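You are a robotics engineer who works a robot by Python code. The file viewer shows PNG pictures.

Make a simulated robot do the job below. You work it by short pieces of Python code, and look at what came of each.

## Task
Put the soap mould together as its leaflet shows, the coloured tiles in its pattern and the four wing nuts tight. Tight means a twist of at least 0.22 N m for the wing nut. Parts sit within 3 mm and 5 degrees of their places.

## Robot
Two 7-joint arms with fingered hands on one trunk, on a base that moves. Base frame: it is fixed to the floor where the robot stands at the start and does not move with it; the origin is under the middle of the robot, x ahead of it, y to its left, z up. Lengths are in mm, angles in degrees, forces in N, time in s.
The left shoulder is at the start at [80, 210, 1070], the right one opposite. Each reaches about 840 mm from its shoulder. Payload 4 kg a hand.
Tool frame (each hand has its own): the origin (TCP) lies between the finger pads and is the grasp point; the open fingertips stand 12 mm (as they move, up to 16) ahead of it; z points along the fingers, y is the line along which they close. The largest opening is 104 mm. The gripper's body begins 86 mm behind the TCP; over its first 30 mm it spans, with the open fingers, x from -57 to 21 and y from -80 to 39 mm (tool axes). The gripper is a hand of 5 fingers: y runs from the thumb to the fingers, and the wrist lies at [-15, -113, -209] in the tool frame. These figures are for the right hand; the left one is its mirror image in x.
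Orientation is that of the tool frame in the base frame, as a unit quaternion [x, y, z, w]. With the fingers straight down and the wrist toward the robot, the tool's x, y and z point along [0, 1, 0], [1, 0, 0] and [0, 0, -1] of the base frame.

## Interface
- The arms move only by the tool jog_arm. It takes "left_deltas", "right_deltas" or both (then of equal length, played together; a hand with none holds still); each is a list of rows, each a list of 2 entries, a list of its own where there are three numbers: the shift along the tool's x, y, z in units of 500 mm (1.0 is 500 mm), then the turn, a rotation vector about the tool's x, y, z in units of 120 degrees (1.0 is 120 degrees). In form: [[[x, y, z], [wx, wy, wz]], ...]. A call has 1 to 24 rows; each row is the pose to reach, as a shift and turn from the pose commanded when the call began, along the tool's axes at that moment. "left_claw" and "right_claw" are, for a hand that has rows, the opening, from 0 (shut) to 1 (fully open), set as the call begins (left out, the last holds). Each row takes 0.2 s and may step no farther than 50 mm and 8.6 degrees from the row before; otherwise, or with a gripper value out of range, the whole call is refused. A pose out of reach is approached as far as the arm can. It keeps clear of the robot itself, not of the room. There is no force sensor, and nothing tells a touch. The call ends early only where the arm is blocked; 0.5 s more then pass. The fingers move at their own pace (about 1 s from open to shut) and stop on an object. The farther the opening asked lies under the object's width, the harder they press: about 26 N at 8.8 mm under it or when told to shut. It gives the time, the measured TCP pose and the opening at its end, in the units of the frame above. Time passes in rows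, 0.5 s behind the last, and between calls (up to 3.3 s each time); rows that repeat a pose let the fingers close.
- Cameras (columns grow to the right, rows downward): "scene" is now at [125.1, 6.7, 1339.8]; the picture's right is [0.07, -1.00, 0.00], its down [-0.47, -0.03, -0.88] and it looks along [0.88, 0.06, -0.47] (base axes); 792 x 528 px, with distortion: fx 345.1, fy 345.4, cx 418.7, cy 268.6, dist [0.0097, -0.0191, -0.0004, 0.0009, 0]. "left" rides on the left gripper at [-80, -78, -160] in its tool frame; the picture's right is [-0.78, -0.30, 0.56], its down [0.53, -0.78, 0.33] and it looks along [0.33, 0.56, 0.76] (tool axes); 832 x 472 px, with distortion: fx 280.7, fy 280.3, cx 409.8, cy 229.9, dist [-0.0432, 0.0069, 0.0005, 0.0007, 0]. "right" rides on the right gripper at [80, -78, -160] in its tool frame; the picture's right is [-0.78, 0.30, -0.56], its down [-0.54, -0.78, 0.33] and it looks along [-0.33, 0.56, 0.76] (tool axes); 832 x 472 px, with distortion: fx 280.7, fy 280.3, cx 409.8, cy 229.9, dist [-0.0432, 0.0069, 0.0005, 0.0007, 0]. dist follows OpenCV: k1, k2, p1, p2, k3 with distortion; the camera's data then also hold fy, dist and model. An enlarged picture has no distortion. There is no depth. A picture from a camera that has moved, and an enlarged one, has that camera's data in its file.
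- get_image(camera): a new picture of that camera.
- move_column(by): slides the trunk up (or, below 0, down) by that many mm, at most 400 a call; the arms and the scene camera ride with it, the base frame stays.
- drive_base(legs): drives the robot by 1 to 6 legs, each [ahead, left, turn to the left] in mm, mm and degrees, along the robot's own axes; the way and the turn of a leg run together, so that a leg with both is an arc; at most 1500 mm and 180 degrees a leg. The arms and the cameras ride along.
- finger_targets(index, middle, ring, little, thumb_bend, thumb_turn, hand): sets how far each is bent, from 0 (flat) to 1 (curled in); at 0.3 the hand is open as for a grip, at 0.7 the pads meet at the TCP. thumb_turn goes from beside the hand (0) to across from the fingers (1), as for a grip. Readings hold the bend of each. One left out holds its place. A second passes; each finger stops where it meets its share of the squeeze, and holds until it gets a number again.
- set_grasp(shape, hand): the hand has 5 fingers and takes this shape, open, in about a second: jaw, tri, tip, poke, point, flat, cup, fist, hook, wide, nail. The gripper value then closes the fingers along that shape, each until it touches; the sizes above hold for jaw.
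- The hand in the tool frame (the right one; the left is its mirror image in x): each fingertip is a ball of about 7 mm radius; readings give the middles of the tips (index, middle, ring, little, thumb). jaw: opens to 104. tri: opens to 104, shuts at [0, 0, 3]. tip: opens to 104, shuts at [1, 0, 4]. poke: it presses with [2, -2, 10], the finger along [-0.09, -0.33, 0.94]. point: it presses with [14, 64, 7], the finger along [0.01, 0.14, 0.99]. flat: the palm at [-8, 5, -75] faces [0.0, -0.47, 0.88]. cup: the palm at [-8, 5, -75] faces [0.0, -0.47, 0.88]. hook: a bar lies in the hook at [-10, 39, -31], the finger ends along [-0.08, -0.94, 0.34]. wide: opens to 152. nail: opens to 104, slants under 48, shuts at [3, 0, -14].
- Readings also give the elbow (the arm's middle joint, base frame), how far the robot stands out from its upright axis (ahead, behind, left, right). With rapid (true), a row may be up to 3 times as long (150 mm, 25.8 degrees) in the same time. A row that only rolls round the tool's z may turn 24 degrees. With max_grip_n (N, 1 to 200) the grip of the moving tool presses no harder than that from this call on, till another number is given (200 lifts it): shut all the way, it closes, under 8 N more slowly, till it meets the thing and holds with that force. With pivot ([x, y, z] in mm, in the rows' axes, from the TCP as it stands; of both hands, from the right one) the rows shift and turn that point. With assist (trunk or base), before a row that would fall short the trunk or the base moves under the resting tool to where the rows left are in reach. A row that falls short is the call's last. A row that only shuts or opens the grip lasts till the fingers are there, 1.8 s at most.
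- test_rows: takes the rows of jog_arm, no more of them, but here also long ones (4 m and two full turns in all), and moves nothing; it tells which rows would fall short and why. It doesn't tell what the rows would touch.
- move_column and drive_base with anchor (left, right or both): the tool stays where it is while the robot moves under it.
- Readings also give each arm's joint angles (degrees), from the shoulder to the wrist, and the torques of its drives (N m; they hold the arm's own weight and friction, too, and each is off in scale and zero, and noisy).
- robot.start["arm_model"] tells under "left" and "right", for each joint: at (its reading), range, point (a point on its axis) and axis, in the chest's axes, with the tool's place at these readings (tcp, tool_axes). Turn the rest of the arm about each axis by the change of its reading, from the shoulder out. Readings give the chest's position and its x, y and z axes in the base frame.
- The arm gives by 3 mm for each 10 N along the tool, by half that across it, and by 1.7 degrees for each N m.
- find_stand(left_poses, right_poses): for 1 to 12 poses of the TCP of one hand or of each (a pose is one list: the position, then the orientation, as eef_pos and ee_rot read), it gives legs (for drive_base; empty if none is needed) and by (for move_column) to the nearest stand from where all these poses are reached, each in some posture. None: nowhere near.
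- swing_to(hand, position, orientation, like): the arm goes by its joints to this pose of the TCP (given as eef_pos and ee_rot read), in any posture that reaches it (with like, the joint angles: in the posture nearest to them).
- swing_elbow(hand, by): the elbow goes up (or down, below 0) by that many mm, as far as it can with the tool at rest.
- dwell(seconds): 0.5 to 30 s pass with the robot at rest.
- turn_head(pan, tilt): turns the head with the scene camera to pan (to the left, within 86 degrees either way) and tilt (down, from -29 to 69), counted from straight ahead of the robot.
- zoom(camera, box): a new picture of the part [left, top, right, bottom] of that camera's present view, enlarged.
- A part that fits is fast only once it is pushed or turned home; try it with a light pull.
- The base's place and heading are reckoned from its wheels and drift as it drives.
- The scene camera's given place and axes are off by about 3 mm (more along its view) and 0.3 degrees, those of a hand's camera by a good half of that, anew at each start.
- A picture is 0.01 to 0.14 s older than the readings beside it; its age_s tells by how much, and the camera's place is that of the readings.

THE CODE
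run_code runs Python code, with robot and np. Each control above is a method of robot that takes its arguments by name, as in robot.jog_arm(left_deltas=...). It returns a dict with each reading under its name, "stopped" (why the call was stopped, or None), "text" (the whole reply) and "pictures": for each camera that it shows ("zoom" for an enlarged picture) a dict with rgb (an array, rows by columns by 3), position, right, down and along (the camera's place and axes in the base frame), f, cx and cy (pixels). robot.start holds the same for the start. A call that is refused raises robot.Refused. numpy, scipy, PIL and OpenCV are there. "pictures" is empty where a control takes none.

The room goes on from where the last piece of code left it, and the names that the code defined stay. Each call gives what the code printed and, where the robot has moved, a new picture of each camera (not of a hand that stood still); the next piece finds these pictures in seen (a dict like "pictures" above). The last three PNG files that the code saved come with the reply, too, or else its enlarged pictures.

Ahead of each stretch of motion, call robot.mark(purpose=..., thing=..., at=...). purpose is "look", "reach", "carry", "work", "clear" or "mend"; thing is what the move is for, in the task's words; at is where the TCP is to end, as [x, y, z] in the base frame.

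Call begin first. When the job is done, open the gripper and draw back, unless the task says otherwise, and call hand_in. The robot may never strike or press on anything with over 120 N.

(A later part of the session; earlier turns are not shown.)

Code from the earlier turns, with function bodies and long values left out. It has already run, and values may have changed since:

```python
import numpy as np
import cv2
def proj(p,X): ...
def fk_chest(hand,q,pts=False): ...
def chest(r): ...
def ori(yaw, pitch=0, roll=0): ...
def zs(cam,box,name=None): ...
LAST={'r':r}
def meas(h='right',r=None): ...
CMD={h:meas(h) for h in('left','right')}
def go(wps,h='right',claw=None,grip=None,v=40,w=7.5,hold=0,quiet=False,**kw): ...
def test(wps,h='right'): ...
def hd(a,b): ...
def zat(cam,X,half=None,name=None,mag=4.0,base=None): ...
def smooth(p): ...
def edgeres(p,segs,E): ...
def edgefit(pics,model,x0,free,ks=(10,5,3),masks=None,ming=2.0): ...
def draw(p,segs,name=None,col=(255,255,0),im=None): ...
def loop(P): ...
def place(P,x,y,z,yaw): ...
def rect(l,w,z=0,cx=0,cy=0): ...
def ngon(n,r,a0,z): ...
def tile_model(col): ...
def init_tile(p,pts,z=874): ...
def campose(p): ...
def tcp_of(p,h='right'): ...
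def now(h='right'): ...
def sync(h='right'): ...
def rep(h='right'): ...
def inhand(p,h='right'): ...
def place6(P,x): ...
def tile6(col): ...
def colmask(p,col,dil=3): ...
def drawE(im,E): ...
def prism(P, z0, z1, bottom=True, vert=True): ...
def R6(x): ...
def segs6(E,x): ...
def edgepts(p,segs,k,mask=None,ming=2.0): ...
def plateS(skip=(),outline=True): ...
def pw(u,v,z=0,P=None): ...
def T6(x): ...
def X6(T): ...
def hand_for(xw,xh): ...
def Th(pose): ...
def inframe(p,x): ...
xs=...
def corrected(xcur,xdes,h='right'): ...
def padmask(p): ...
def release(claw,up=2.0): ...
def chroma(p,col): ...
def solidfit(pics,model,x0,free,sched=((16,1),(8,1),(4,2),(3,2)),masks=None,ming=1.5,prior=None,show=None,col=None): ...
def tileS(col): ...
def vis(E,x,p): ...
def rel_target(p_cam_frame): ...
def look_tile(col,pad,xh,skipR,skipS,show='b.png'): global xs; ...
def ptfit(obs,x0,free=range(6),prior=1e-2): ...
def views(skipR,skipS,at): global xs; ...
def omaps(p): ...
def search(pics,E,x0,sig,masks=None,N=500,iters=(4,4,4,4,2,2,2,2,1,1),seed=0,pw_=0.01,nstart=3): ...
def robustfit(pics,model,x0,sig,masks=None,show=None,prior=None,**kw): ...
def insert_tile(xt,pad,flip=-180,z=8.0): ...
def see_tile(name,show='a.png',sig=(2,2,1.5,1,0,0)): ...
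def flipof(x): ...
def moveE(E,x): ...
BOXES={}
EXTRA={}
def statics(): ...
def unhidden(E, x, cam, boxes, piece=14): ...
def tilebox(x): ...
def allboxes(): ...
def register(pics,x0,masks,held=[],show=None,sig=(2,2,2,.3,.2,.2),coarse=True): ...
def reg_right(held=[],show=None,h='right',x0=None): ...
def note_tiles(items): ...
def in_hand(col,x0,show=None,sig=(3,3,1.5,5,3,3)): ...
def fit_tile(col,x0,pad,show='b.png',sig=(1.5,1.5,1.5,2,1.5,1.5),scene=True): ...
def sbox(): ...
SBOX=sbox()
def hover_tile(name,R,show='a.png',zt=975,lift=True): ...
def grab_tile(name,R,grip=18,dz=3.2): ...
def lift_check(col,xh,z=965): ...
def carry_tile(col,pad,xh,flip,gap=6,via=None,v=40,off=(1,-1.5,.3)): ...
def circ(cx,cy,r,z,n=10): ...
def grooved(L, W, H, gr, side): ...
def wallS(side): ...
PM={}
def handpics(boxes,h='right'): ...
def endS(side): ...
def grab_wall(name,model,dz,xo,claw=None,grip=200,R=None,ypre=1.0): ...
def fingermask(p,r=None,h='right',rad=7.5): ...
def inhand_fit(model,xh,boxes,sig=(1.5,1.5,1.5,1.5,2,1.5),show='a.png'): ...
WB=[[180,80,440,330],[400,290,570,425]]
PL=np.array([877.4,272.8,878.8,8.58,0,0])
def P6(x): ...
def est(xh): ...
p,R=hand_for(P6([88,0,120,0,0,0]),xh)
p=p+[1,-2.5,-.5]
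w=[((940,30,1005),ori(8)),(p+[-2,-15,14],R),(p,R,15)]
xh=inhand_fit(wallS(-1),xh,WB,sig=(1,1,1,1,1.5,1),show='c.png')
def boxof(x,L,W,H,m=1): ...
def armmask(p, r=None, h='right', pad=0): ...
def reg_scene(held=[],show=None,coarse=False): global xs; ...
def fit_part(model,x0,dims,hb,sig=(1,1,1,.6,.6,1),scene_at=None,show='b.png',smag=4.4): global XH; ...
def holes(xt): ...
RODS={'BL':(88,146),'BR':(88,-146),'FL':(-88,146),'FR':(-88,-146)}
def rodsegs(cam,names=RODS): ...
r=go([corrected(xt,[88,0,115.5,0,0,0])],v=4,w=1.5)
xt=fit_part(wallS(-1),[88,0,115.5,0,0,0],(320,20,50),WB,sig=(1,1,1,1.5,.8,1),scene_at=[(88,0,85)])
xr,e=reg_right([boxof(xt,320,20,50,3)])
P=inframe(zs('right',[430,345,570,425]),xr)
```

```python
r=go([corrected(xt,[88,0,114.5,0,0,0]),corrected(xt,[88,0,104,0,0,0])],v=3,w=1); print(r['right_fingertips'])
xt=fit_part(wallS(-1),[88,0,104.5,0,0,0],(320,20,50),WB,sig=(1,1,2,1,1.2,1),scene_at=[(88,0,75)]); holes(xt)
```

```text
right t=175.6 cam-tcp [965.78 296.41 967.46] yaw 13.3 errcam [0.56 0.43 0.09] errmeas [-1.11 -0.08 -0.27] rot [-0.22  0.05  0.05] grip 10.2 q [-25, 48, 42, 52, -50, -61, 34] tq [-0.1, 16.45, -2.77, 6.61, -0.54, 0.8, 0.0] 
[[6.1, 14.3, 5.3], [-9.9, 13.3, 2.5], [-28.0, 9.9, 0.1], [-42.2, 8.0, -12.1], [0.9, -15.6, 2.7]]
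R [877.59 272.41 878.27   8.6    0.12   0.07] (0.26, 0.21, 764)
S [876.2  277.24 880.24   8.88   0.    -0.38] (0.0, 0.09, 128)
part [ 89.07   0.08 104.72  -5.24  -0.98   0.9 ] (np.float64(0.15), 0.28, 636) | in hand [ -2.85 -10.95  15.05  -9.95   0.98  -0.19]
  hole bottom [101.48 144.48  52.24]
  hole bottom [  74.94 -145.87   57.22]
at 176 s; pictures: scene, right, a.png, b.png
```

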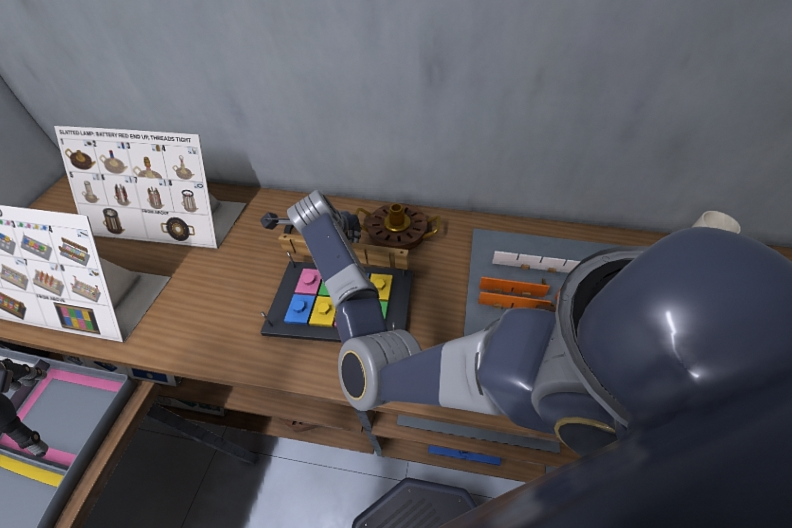

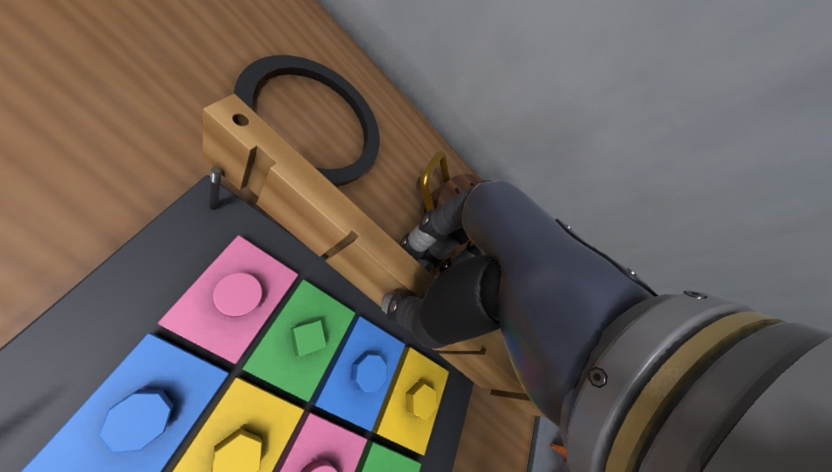

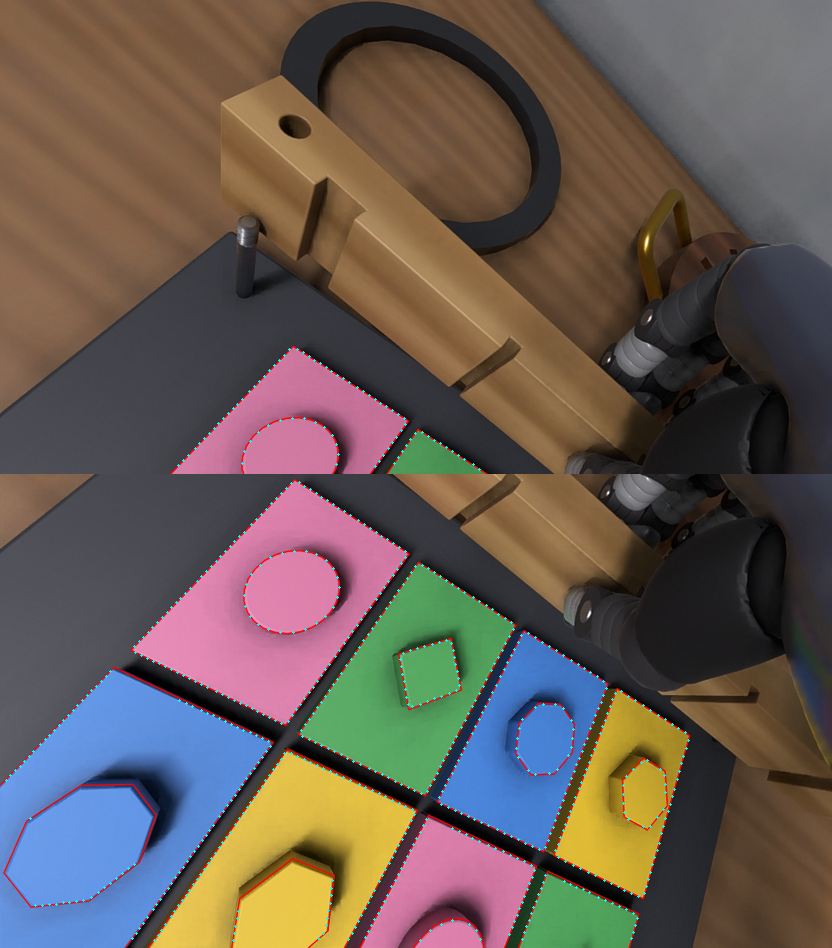

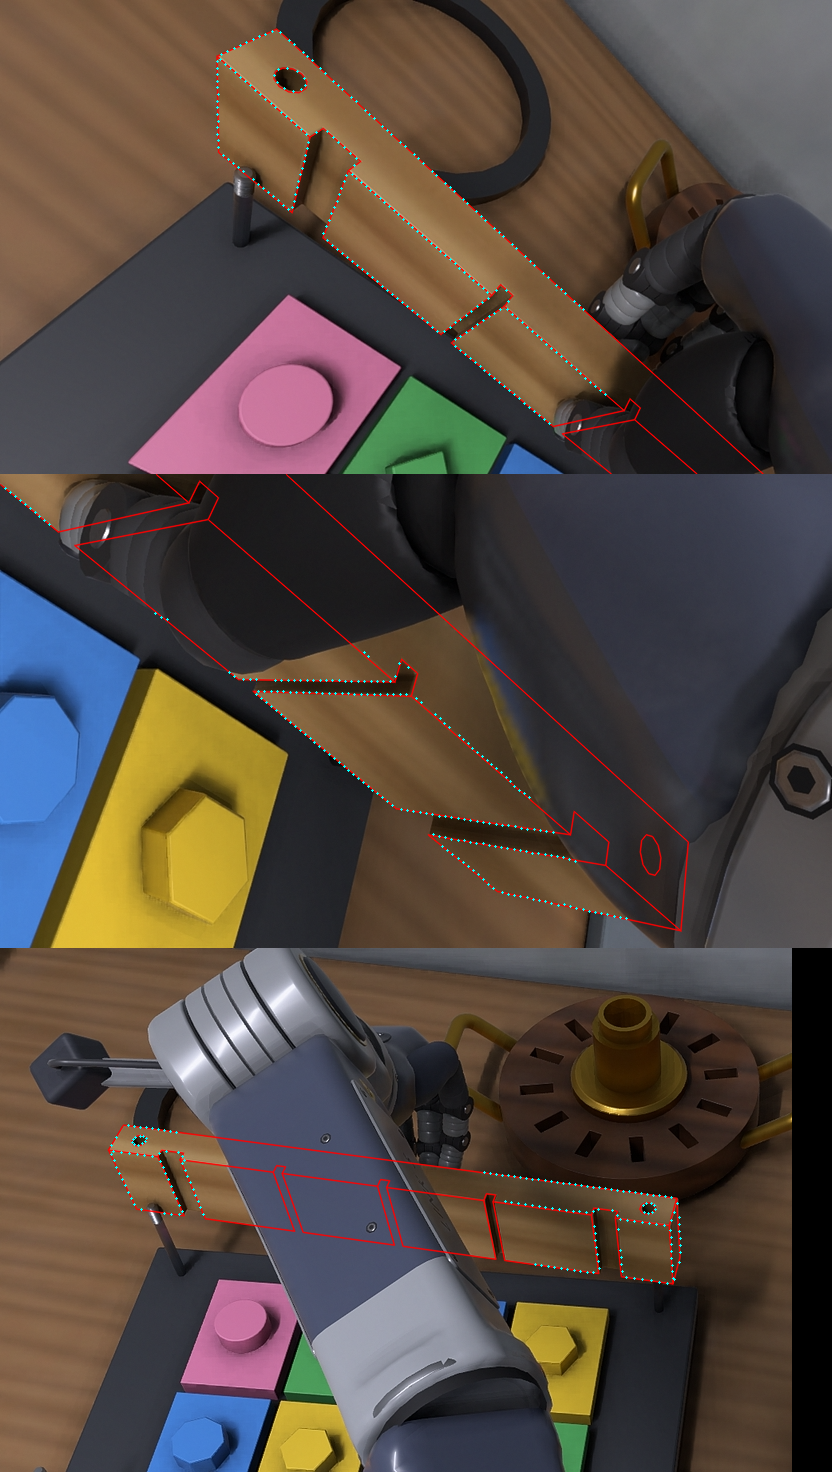

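```python
robot.mark(purpose='mend',thing='back long wall',at=[965,296,982])
c,Rc=CMD['right']
r=go([(c+[0,0,15],Rc)],v=5,grip=12); print(r['right_fingertips'])
xh=inhand_fit(wallS(-1),[-2.8,-11,15,-7.5,1,0],WB,sig=(1,1,1,2.5,1,1),show='c.png')
r=robot.dwell(seconds=0.7); LAST['r']=r; print(r['right_fingertips'],r['right_grip_width'])
xh=inhand_fit(wallS(-1),xh,WB,sig=(1,1,1,2.5,1,1),show='c.png')
```

```text
right t=177.1 cam-tcp [965.32 296.73 985.12] yaw 13.3 errcam [0.1  0.75 2.75] errmeas [-1.91  0.32  0.63] rot [-0.19  0.06  0.01] grip 11.8 q [-26, 48, 42, 54, -50, -64, 32] tq [0.11, 17.12, -2.86, 6.68, -0.51, 0.74, -0.01] 
[[6.0, 14.6, 5.3], [-10.8, 13.5, 4.1], [-28.1, 11.4, 0.0], [-43.3, 8.6, -11.7], [1.0, -16.0, 2.9]]
in hand [ -2.52 -11.84  14.08  -9.78   3.77   0.83] (np.float64(0.19), 0.26, 485)
[[6.4, 13.7, 4.1], [-10.8, 13.5, 4.1], [-28.1, 11.4, 0.0], [-43.3, 8.6, -11.7], [0.2, -17.1, 2.5]] 11.6
in hand [ -3.07 -12.21  13.85  -8.58   3.98   0.08] (np.float64(0.2), 0.19, 457)
at 178 s; pictures: scene, right, c.png
```

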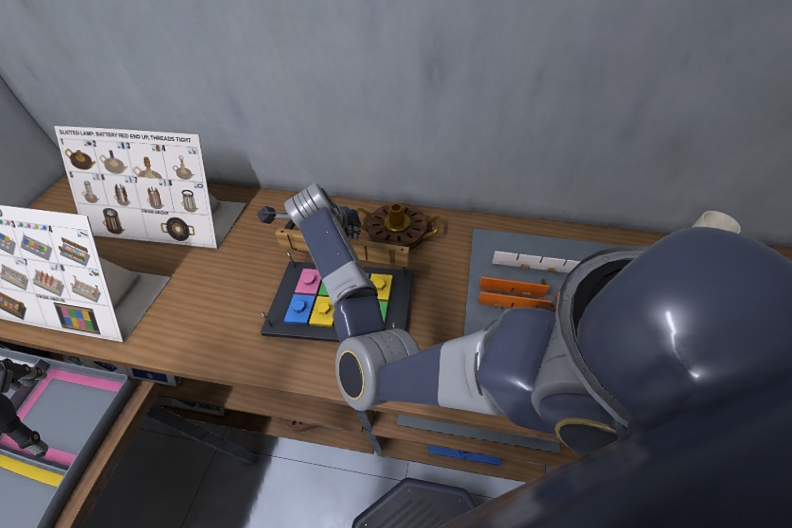

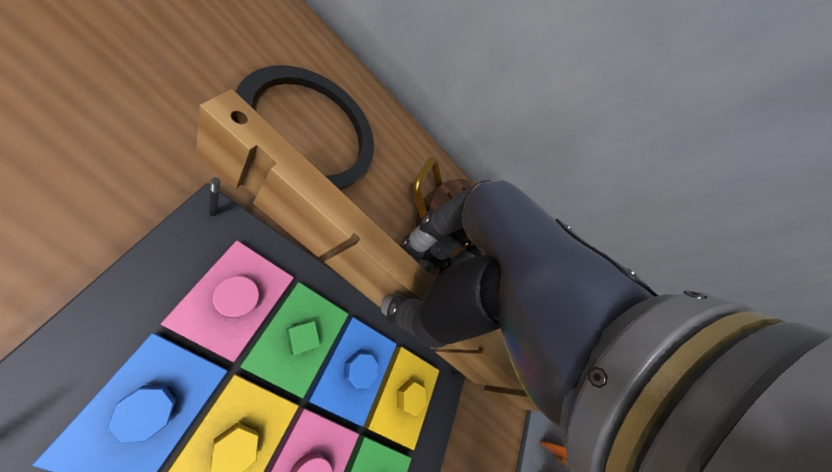

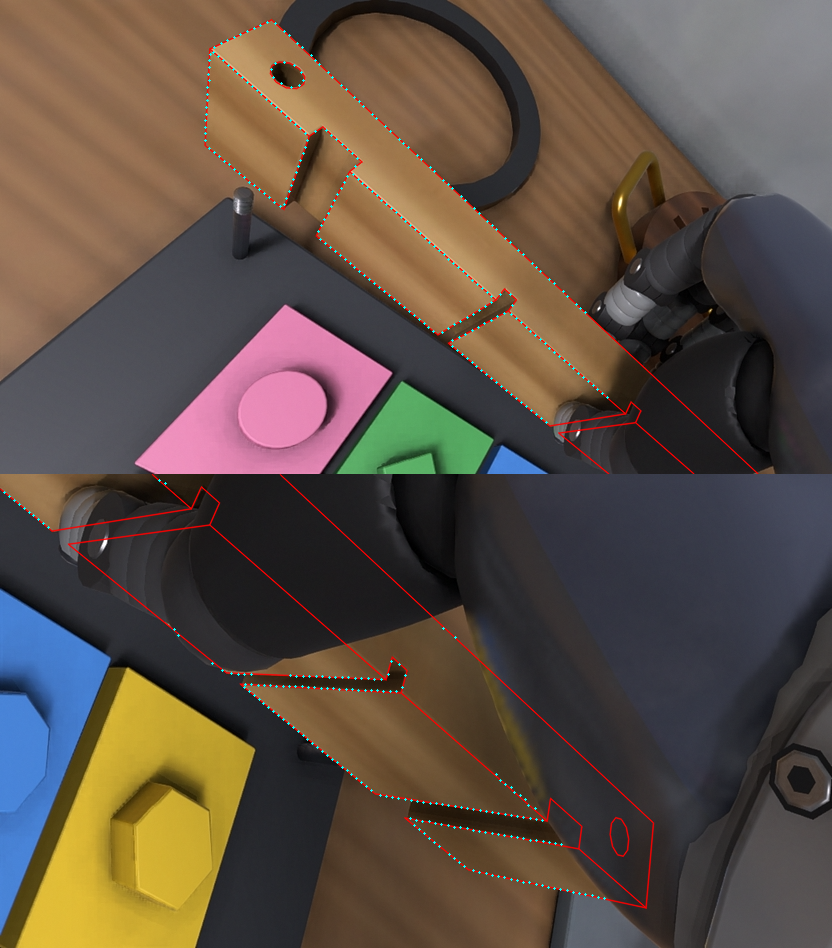

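```python
def quick_inhand(model,xh,boxes):
    ps,ms=handpics(boxes); x,e=robustfit([inhand(p) for p in ps],model,xh,(.6,.6,.6,2,.6,.6),ms,None,nstart=2,N=300); return x,e
for i in range(3):
    r=robot.dwell(seconds=0.6); LAST['r']=r
    xh,e=quick_inhand(wallS(-1),xh,WB); print(r['time'],xh,e,r['right_bend'],r['right_grip_width'])
```

```text
178.4 [ -3.08 -12.22  13.84  -8.58   3.99   0.07] (np.float64(0.21), 0.18, 458) [0.64, 0.65, 0.68, 0.7, 0.64, 1.0] 11.6
179.0 [ -3.08 -12.22  13.83  -8.58   4.     0.06] (np.float64(0.2), 0.18, 459) [0.64, 0.65, 0.68, 0.7, 0.64, 1.0] 11.6
179.6 [ -3.08 -12.22  13.84  -8.58   3.99   0.08] (np.float64(0.2), 0.19, 455) [0.64, 0.65, 0.68, 0.7, 0.64, 1.0] 11.6
at 180 s; pictures: scene, 668_zoom.png, 670_zoom.png, 671_zoom.png
```

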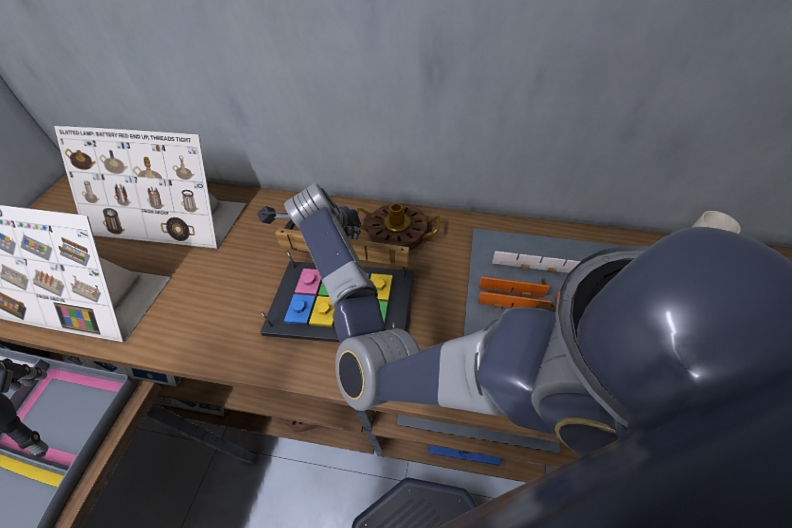

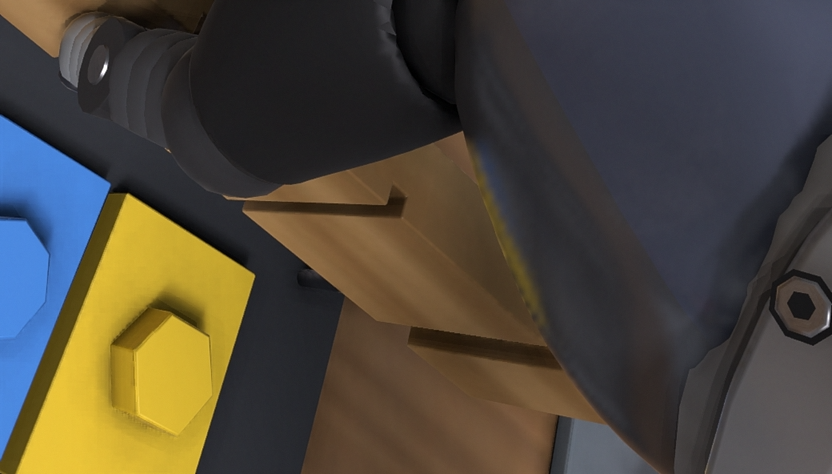

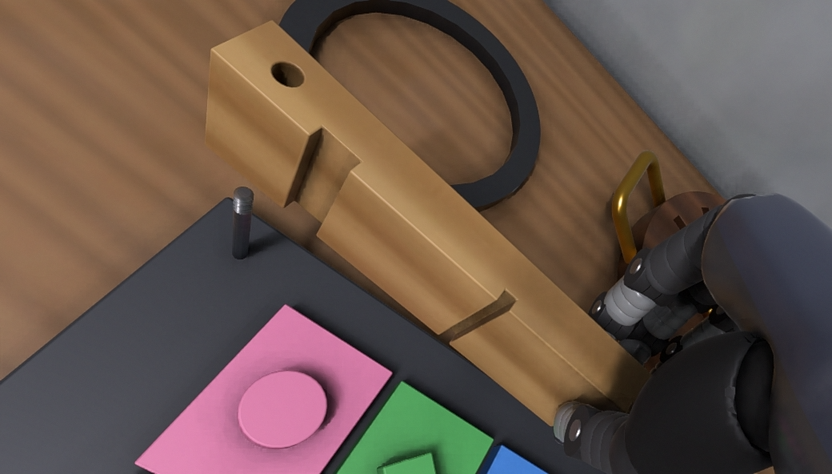

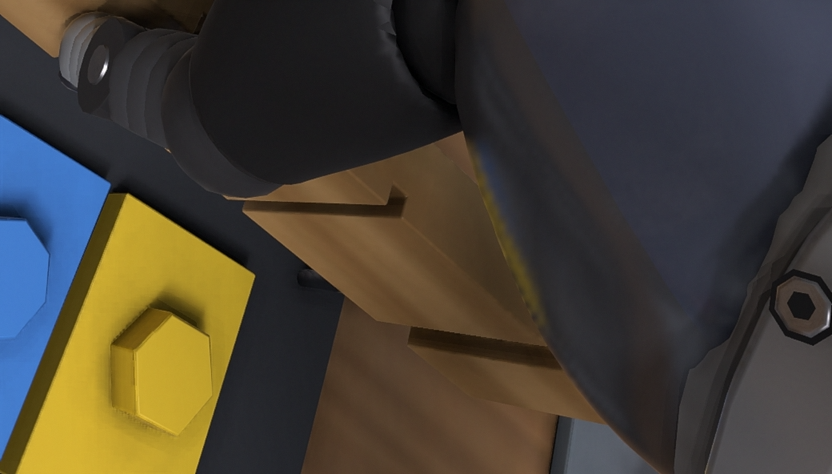

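```python
xt=fit_part(wallS(-1),est(xh),(320,20,50),WB,sig=(1,1,1,.5,.5,.5),scene_at=[(88,0,85)]); holes(xt)
r=go([corrected(xt,[xt[0],xt[1],119,xt[3],0,0]),corrected(xt,[88,0,116,0,0,0])],v=4,w=1.5)
xt=fit_part(wallS(-1),[88,0,116,0,0,0],(320,20,50),WB,sig=(1,1,1,1.5,.8,1),scene_at=[(88,0,85)]); holes(xt)
```

```text
R [877.29 272.86 880.61   8.53   0.16   0.05] (0.27, 0.25, 764)
S [876.21 277.21 880.23   8.88   0.    -0.38] (0.0, 0.09, 121)
part [ 88.89  -1.37 118.91  -3.85   2.04   1.3 ] (np.float64(0.21), 0.28, 650) | in hand [ -3.07 -12.27  13.96  -8.56   3.96   0.14]
  hole bottom [ 97.78 145.86  74.15]
  hole bottom [  77.97 -144.88   63.77]
right t=181.2 cam-tcp [963.23 297.11 979.14] yaw 16.9 errcam [-0.58  0.45  0.05] errmeas [ 0.6  -0.16  0.51] rot [-0.13  0.04 -0.17] grip 11.6 q [-26, 48, 41, 54, -49, -62, 29] tq [-0.72, 16.54, -3.12, 6.34, -0.71, 0.83, 0.08] 
R [876.29 272.42 878.21   8.41   0.27   0.06] (0.27, 0.24, 806)
S [876.27 277.16 880.22   8.88   0.01  -0.37] (0.0, 0.1, 118)
part [ 88.26   0.43 115.69   0.09   0.31   0.06] (np.float64(0.21), 0.28, 660) | in hand [ -3.1  -12.44  13.87  -8.44   4.35   0.21]
  hole bottom [ 87.98 146.49  66.48]
  hole bottom [  88.43 -145.1    64.91]
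at 181 s; pictures: scene, right, a.png, b.png
```

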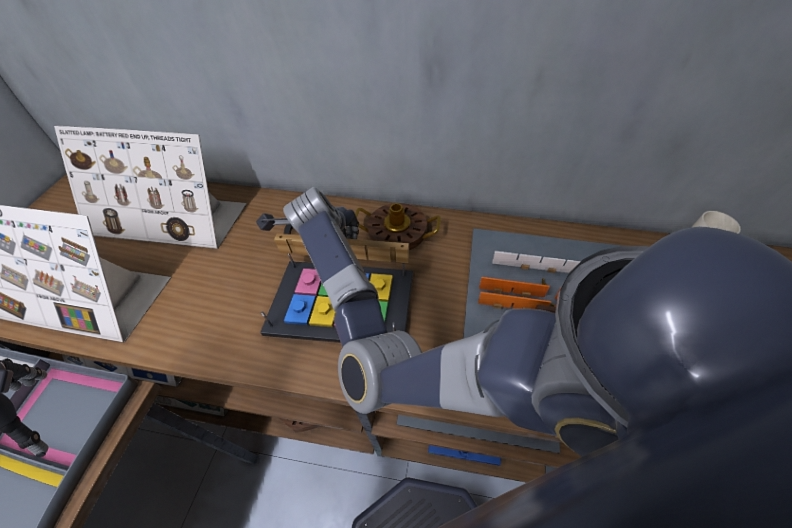

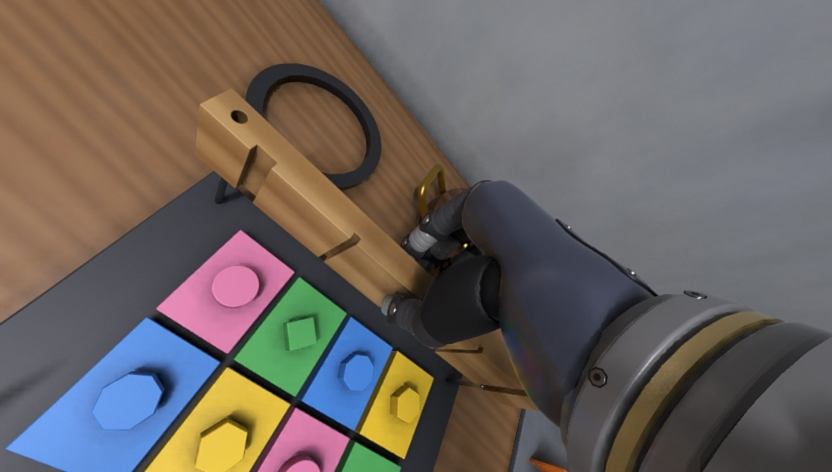

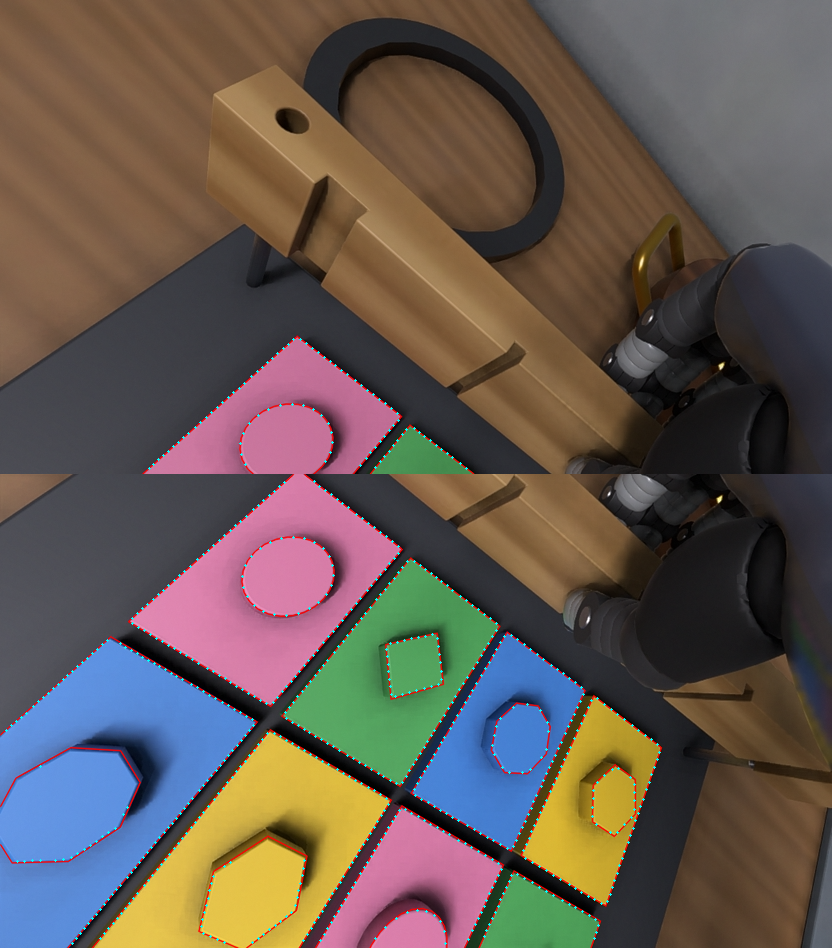

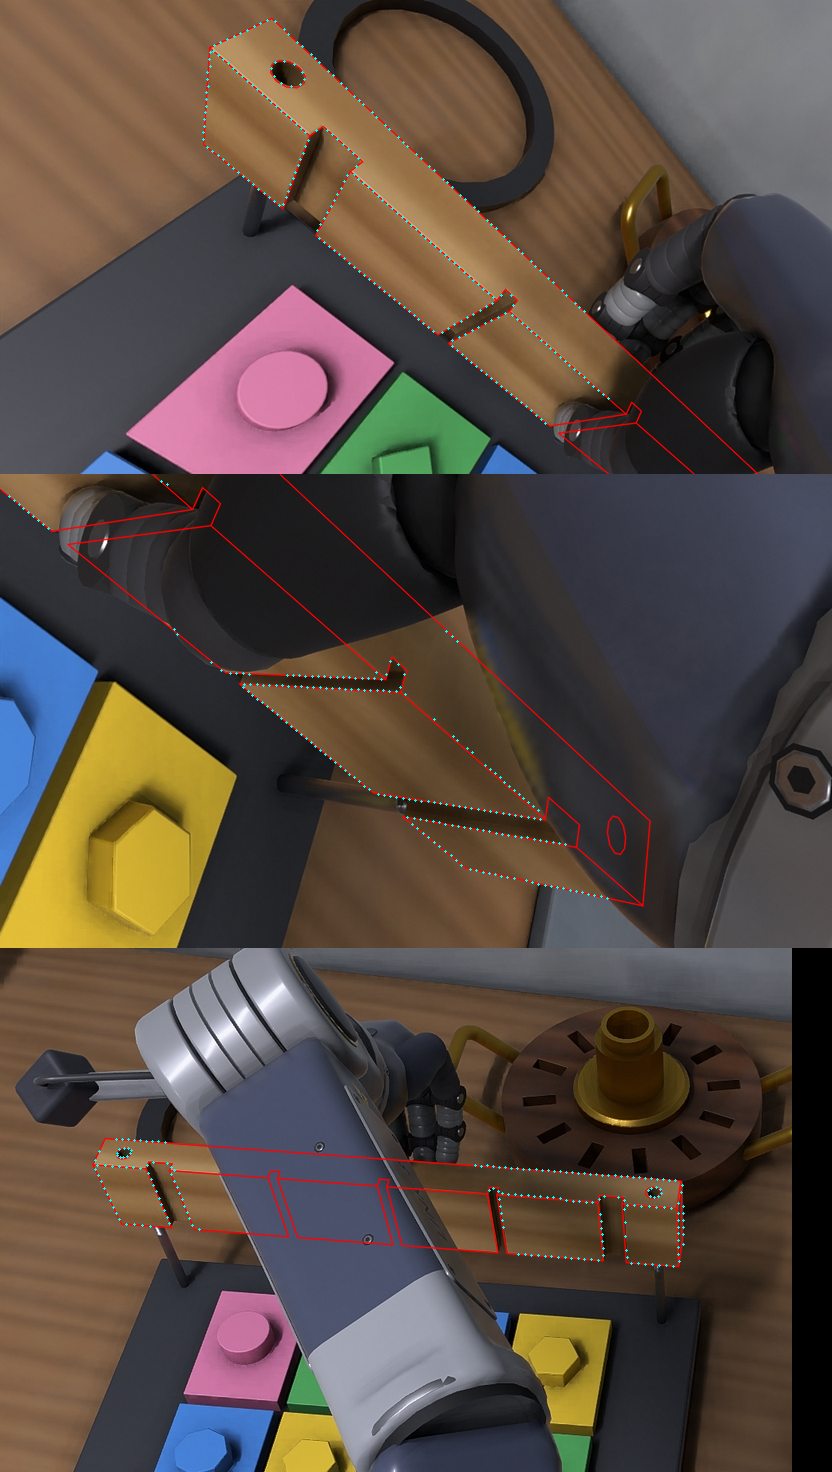

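```python
robot.mark(purpose='carry',thing='back long wall',at=[963,297,914])
r=go([corrected(xt,[88,0,114.5,0,0,0]),corrected(xt,[88,0,104,0,0,0])],v=4,w=1)
xt=fit_part(wallS(-1),[88,0,104.5,0,0,0],(320,20,50),WB,sig=(1,1,2,1,1.2,1),scene_at=[(88,0,75)]); holes(xt)
```

```text
right t=182.6 cam-tcp [963.38 296.8  967.37] yaw 17.1 errcam [-0.28  0.67  0.03] errmeas [-0.86  0.48 -0.94] rot [-0.04  0.14  0.06] grip 11.4 q [-26, 47, 41, 53, -50, -61, 31] tq [0.0, 17.38, -3.15, 6.51, -0.61, 0.89, 0.1] 
R [877.13 271.59 879.52   8.55   0.08   0.09] (0.26, 0.24, 817)
S [876.22 277.24 880.19   8.88   0.    -0.37] (0.0, 0.1, 125)
part [ 87.87  -0.02 102.38  -0.04   1.23   0.39] (np.float64(0.21), 0.26, 645) | in hand [ -2.94 -12.93  13.52  -8.54   5.28   0.55]
  hole bottom [ 87.66 146.82  55.53]
  hole bottom [  87.4  -144.71   49.26]
at 183 s; pictures: scene, right, a.png, b.png
```

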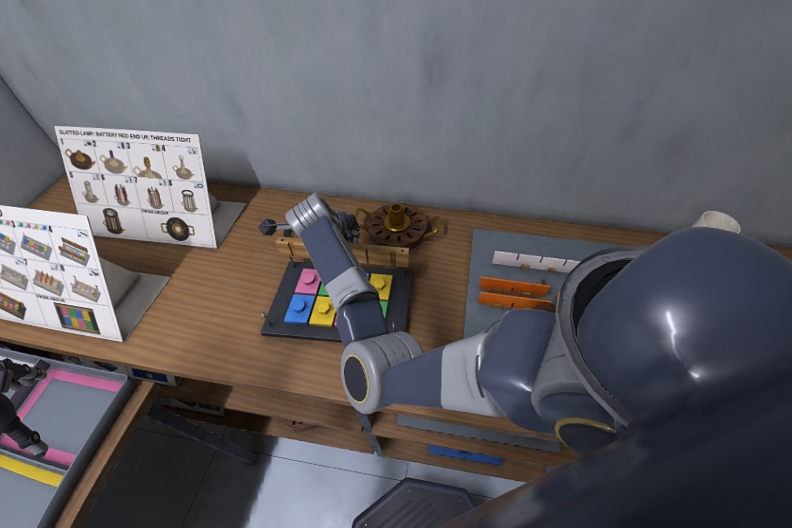

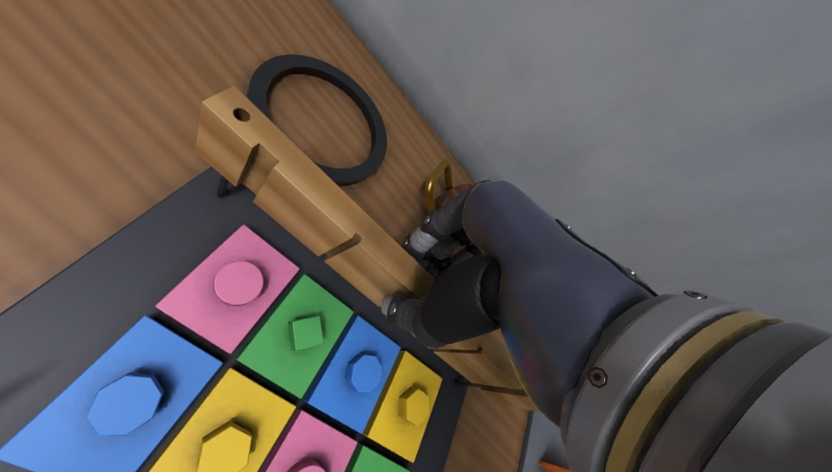

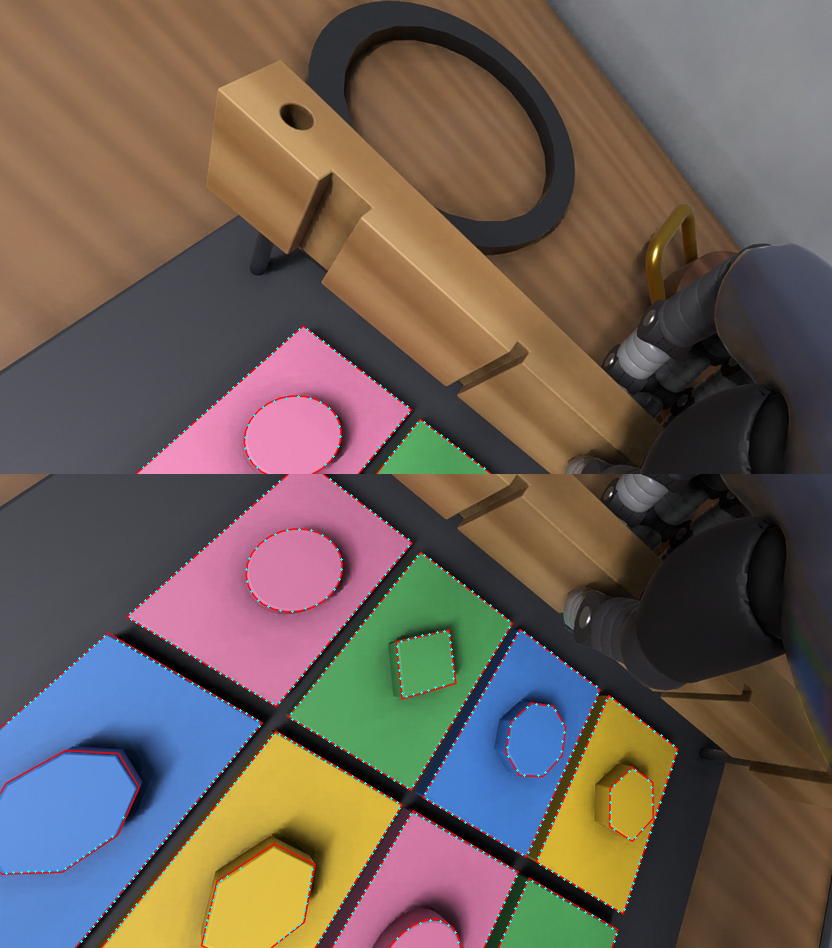

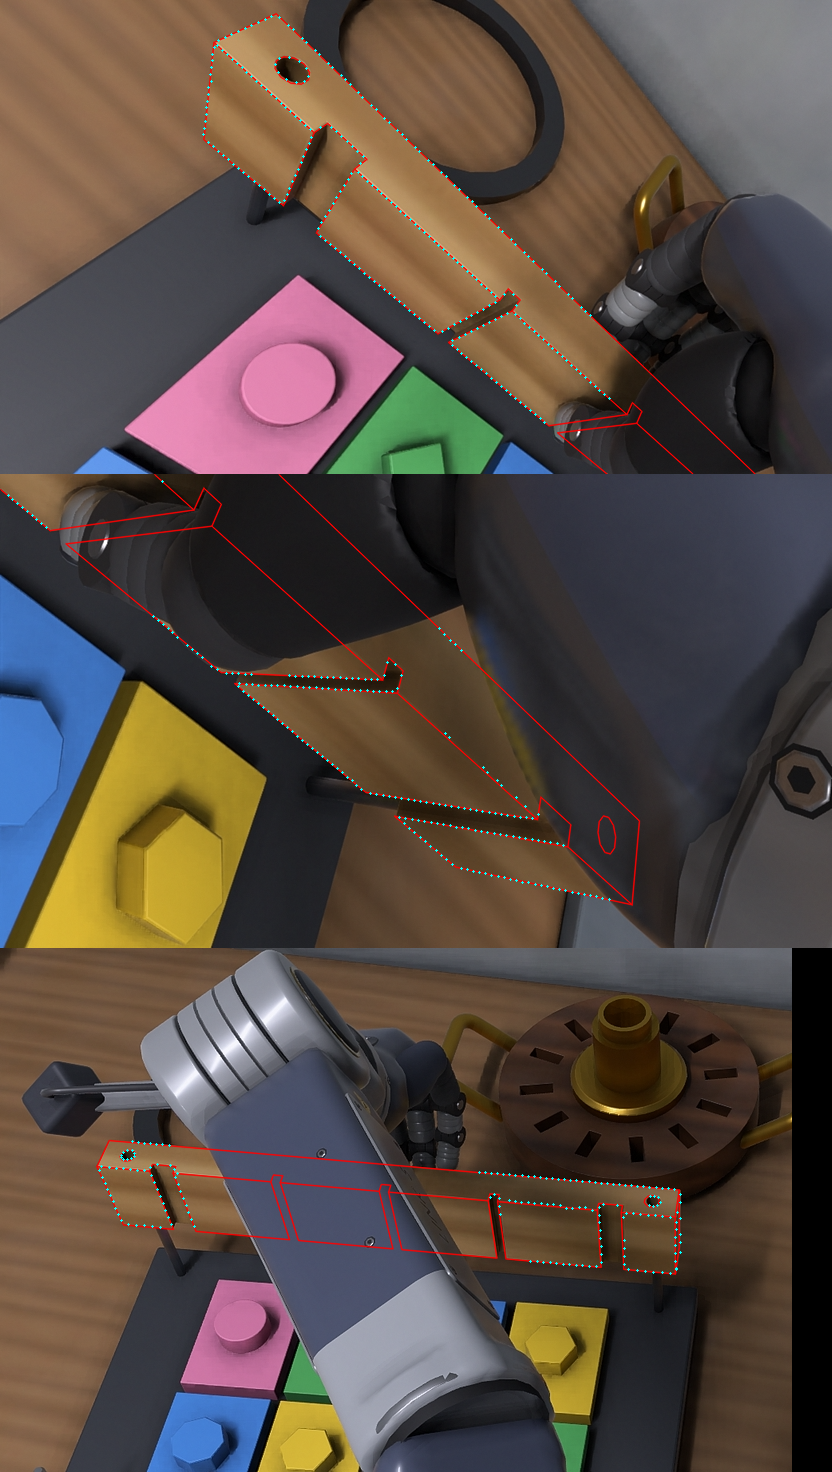

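```python
r=go([corrected(xt,[88.2,0,96,0,0,0]),corrected(xt,[88.5,0,62,0,0,0])+(10,),corrected(xt,[88.5,0,48.5,0,0,0])+(5,)],v=6,w=1)
xt=fit_part(wallS(-1),[88.3,0,50.5,0,0,0],(320,20,50),WB,sig=(1,1,3,.5,1.2,1),scene_at=[(88,0,30)]); holes(xt)
```

```text
right t=184.6 cam-tcp [963.4  296.51 912.72] yaw 17.0 errcam [-1.    0.55 -0.52] errmeas [-1.81  0.64  0.95] rot [-0.08 -0.01 -0.08] grip 11.4 q [-23, 46, 39, 43, -53, -54, 38] tq [0.1, 16.08, -2.59, 6.48, -0.75, 0.59, 0.08] 
R [876.79 271.95 878.     8.43   0.11   0.25] (0.19, 0.27, 782)
S [876.19 277.06 880.46   8.9   -0.01  -0.37] (0.0, 0.1, 134)
part [87.89 -0.27 49.66  0.02  0.04 -0.37] (np.float64(0.17), 0.25, 540) | in hand [ -2.98 -12.94  13.4   -8.51   5.41   0.49]
  hole bottom [ 88.15 145.57  -0.24]
  hole bottom [  88.27 -146.03   -0.45]
at 185 s; pictures: scene, right, a.png, b.png
```

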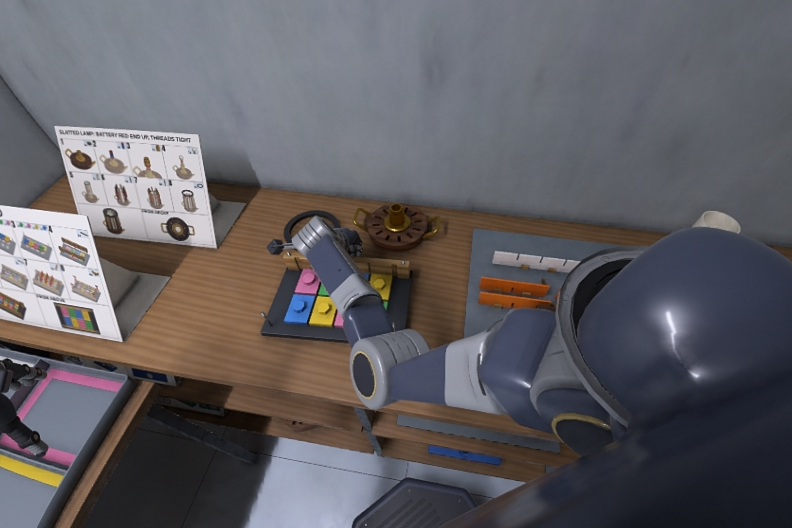

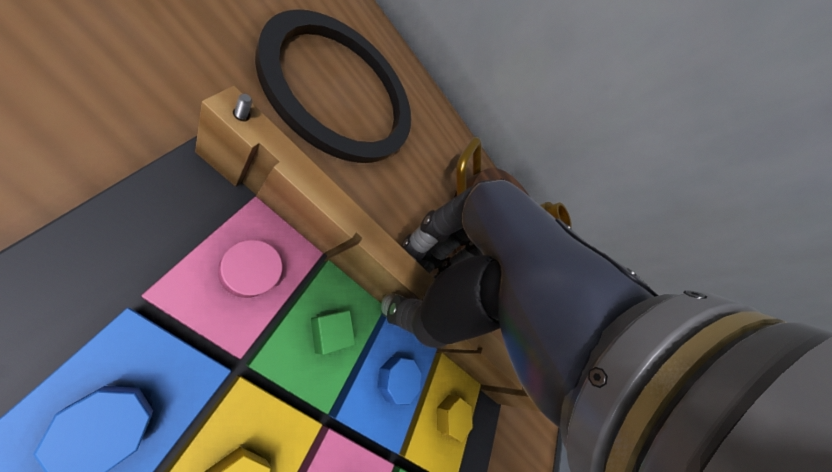

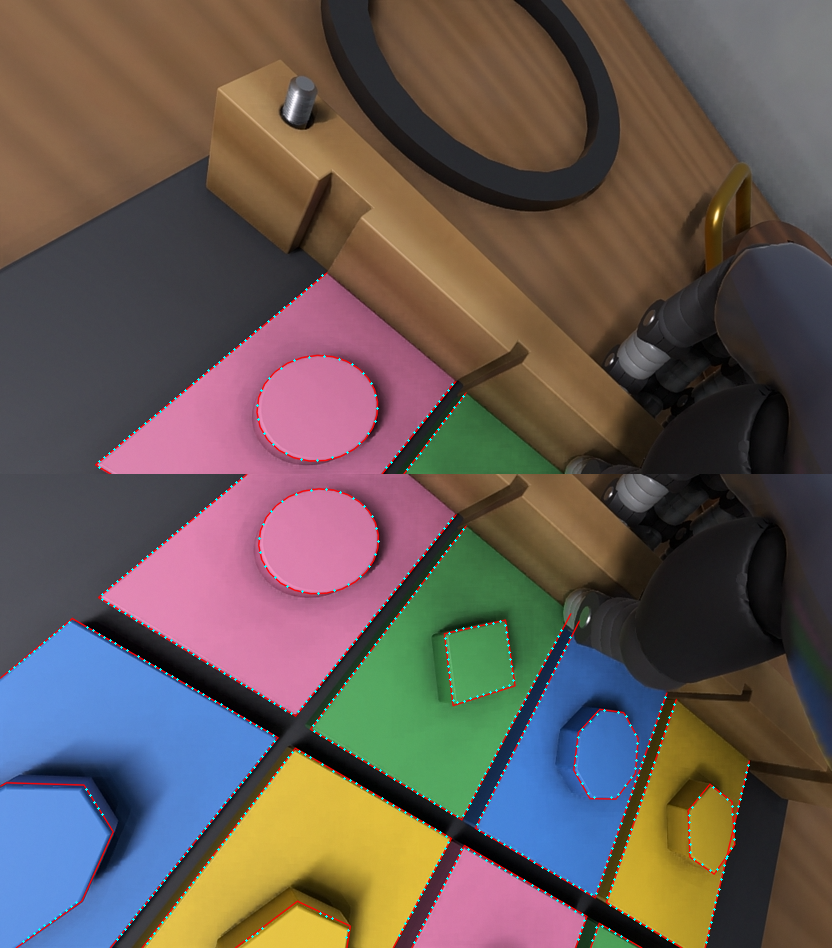

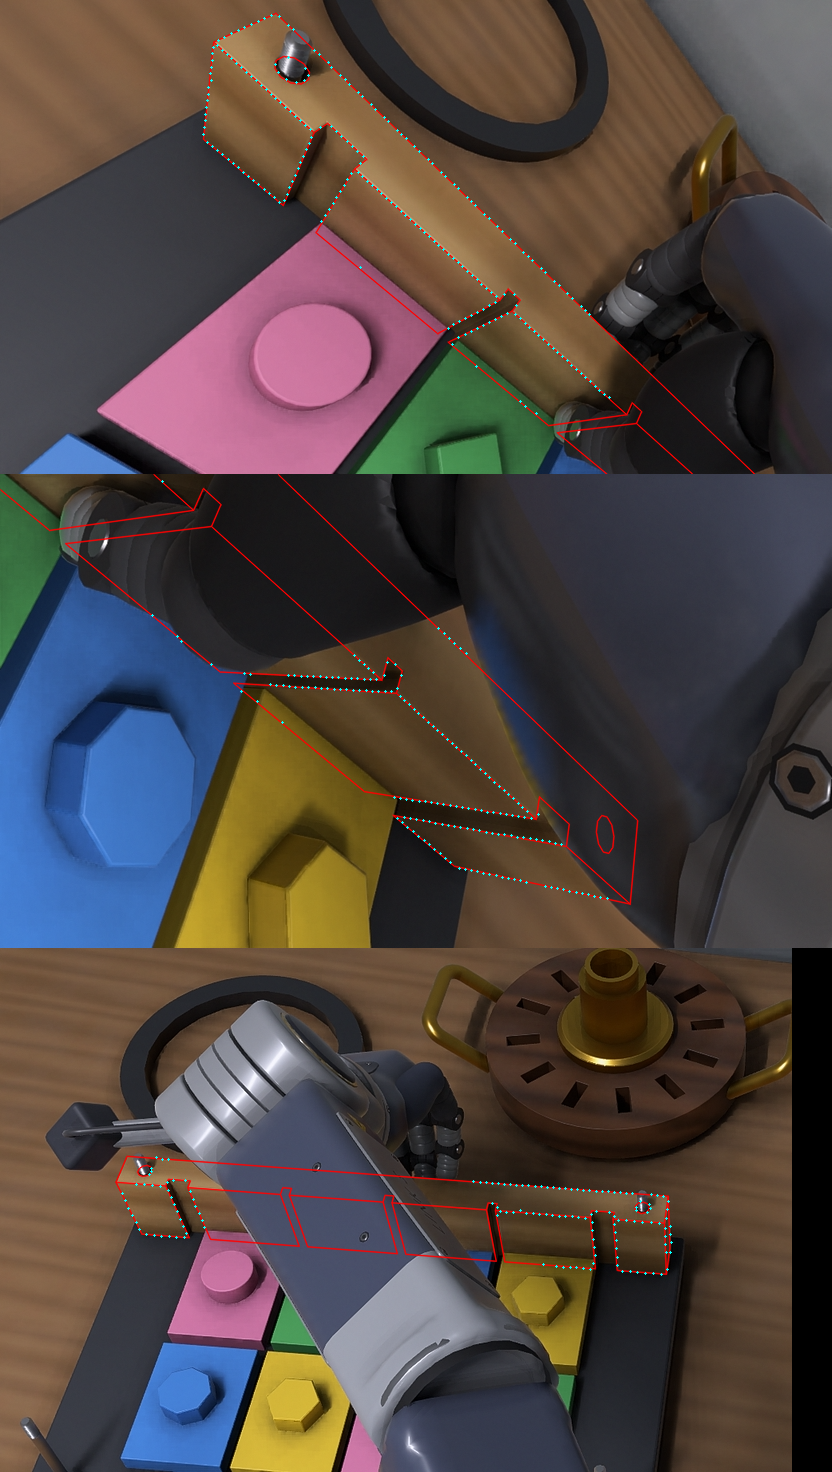

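```python
def topsonly(E): return [e for e in E if abs(e[0][2])<1e-6 and abs(e[1][2])<1e-6 and not (e[2]@e[3]>.99)]
def setpart(name,model,x,dims):
    x=np.array(x,float); PART[name]=x; EXTRA[name]=moveE(topsonly(model(x)),x); BOXES[name]=boxof(x,*dims,m=0)
PART={}
setpart('back',wallS(-1),[88,-.2,50,0,0,0],(320,20,50))
robot.mark(purpose='clear',thing='back long wall',at=[963,297,975])
release(.36,1)
x=PM['w1']=np.array([787.1,-245,917.5,6.75,0,0]); Rg=ori(x[3])
robot.mark(purpose='reach',thing='front long wall',at=[786,-245,907])
c,Rc=CMD['right']; w=[(c+[0,0,30],Rc,20),(c+[-5,-15,65],Rc),((870,20,985),ori(10)),(np.r_[x[:2],965],Rg)]
test(w); go(w,v=48)
r=robot.set_grasp(shape='tri',hand='right'); LAST['r']=r
r=go([(np.r_[x[:2],955],Rg,4),(np.r_[x[:2],941],Rg,4)],claw=.275); print(r['right_fingertips'])
ps,ms=handpics([[150,120,420,330],[400,280,570,410]])
x,e=robustfit(ps,wallS(1),PM['w1'],(2,2,1,.5,0,0),ms,'a.png',nstart=2); print(x,e); PM['w1']=x
zs('right',[340,170,520,360],'b.png');
```

```text
every row is in reach
right fingertips at the last pose, as now bent (base frame): [[807.0, -237.0, 959.0], [807.0, -253.0, 960.0], [807.0, -269.0, 963.0], [807.0, -285.0, 976.0], [763.0, -247.0, 960.0]]
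right t=189.6 cam-tcp [ 785.74 -243.25  963.82] yaw 6.8 errcam [-1.36  1.75 -1.18] errmeas [-1.7  1.7 -2.5] rot [-0.05  0.03  0.05] grip 38.9 q [0, -66, 42, 123, 34, -33, 10] tq [0.03, -5.95, 2.81, 5.04, -0.28, 0.8, 0.01] 
right t=192.8 cam-tcp [ 786.81 -243.5   939.99] yaw 6.7 errcam [-0.29  1.5  -1.01] errmeas [-1.1  0.4 -0.7] rot [-0.06 -0.14 -0.04] grip 26.4 q [10, -56, 42, 119, 39, -37, -7] tq [-0.44, -5.34, 2.7, 5.85, -0.1, 0.71, 0.08] 
[[7.6, 21.2, 4.1], [-10.0, 21.0, 4.2], [-25.4, -7.3, -54.5], [-36.2, -8.5, -60.6], [0.3, -21.4, 2.3]]
[ 787.   -244.29  916.67    6.65    0.      0.  ] (np.float64(0.25), 0.33, 341)
at 193 s; pictures: scene, right, a.png, b.png
```

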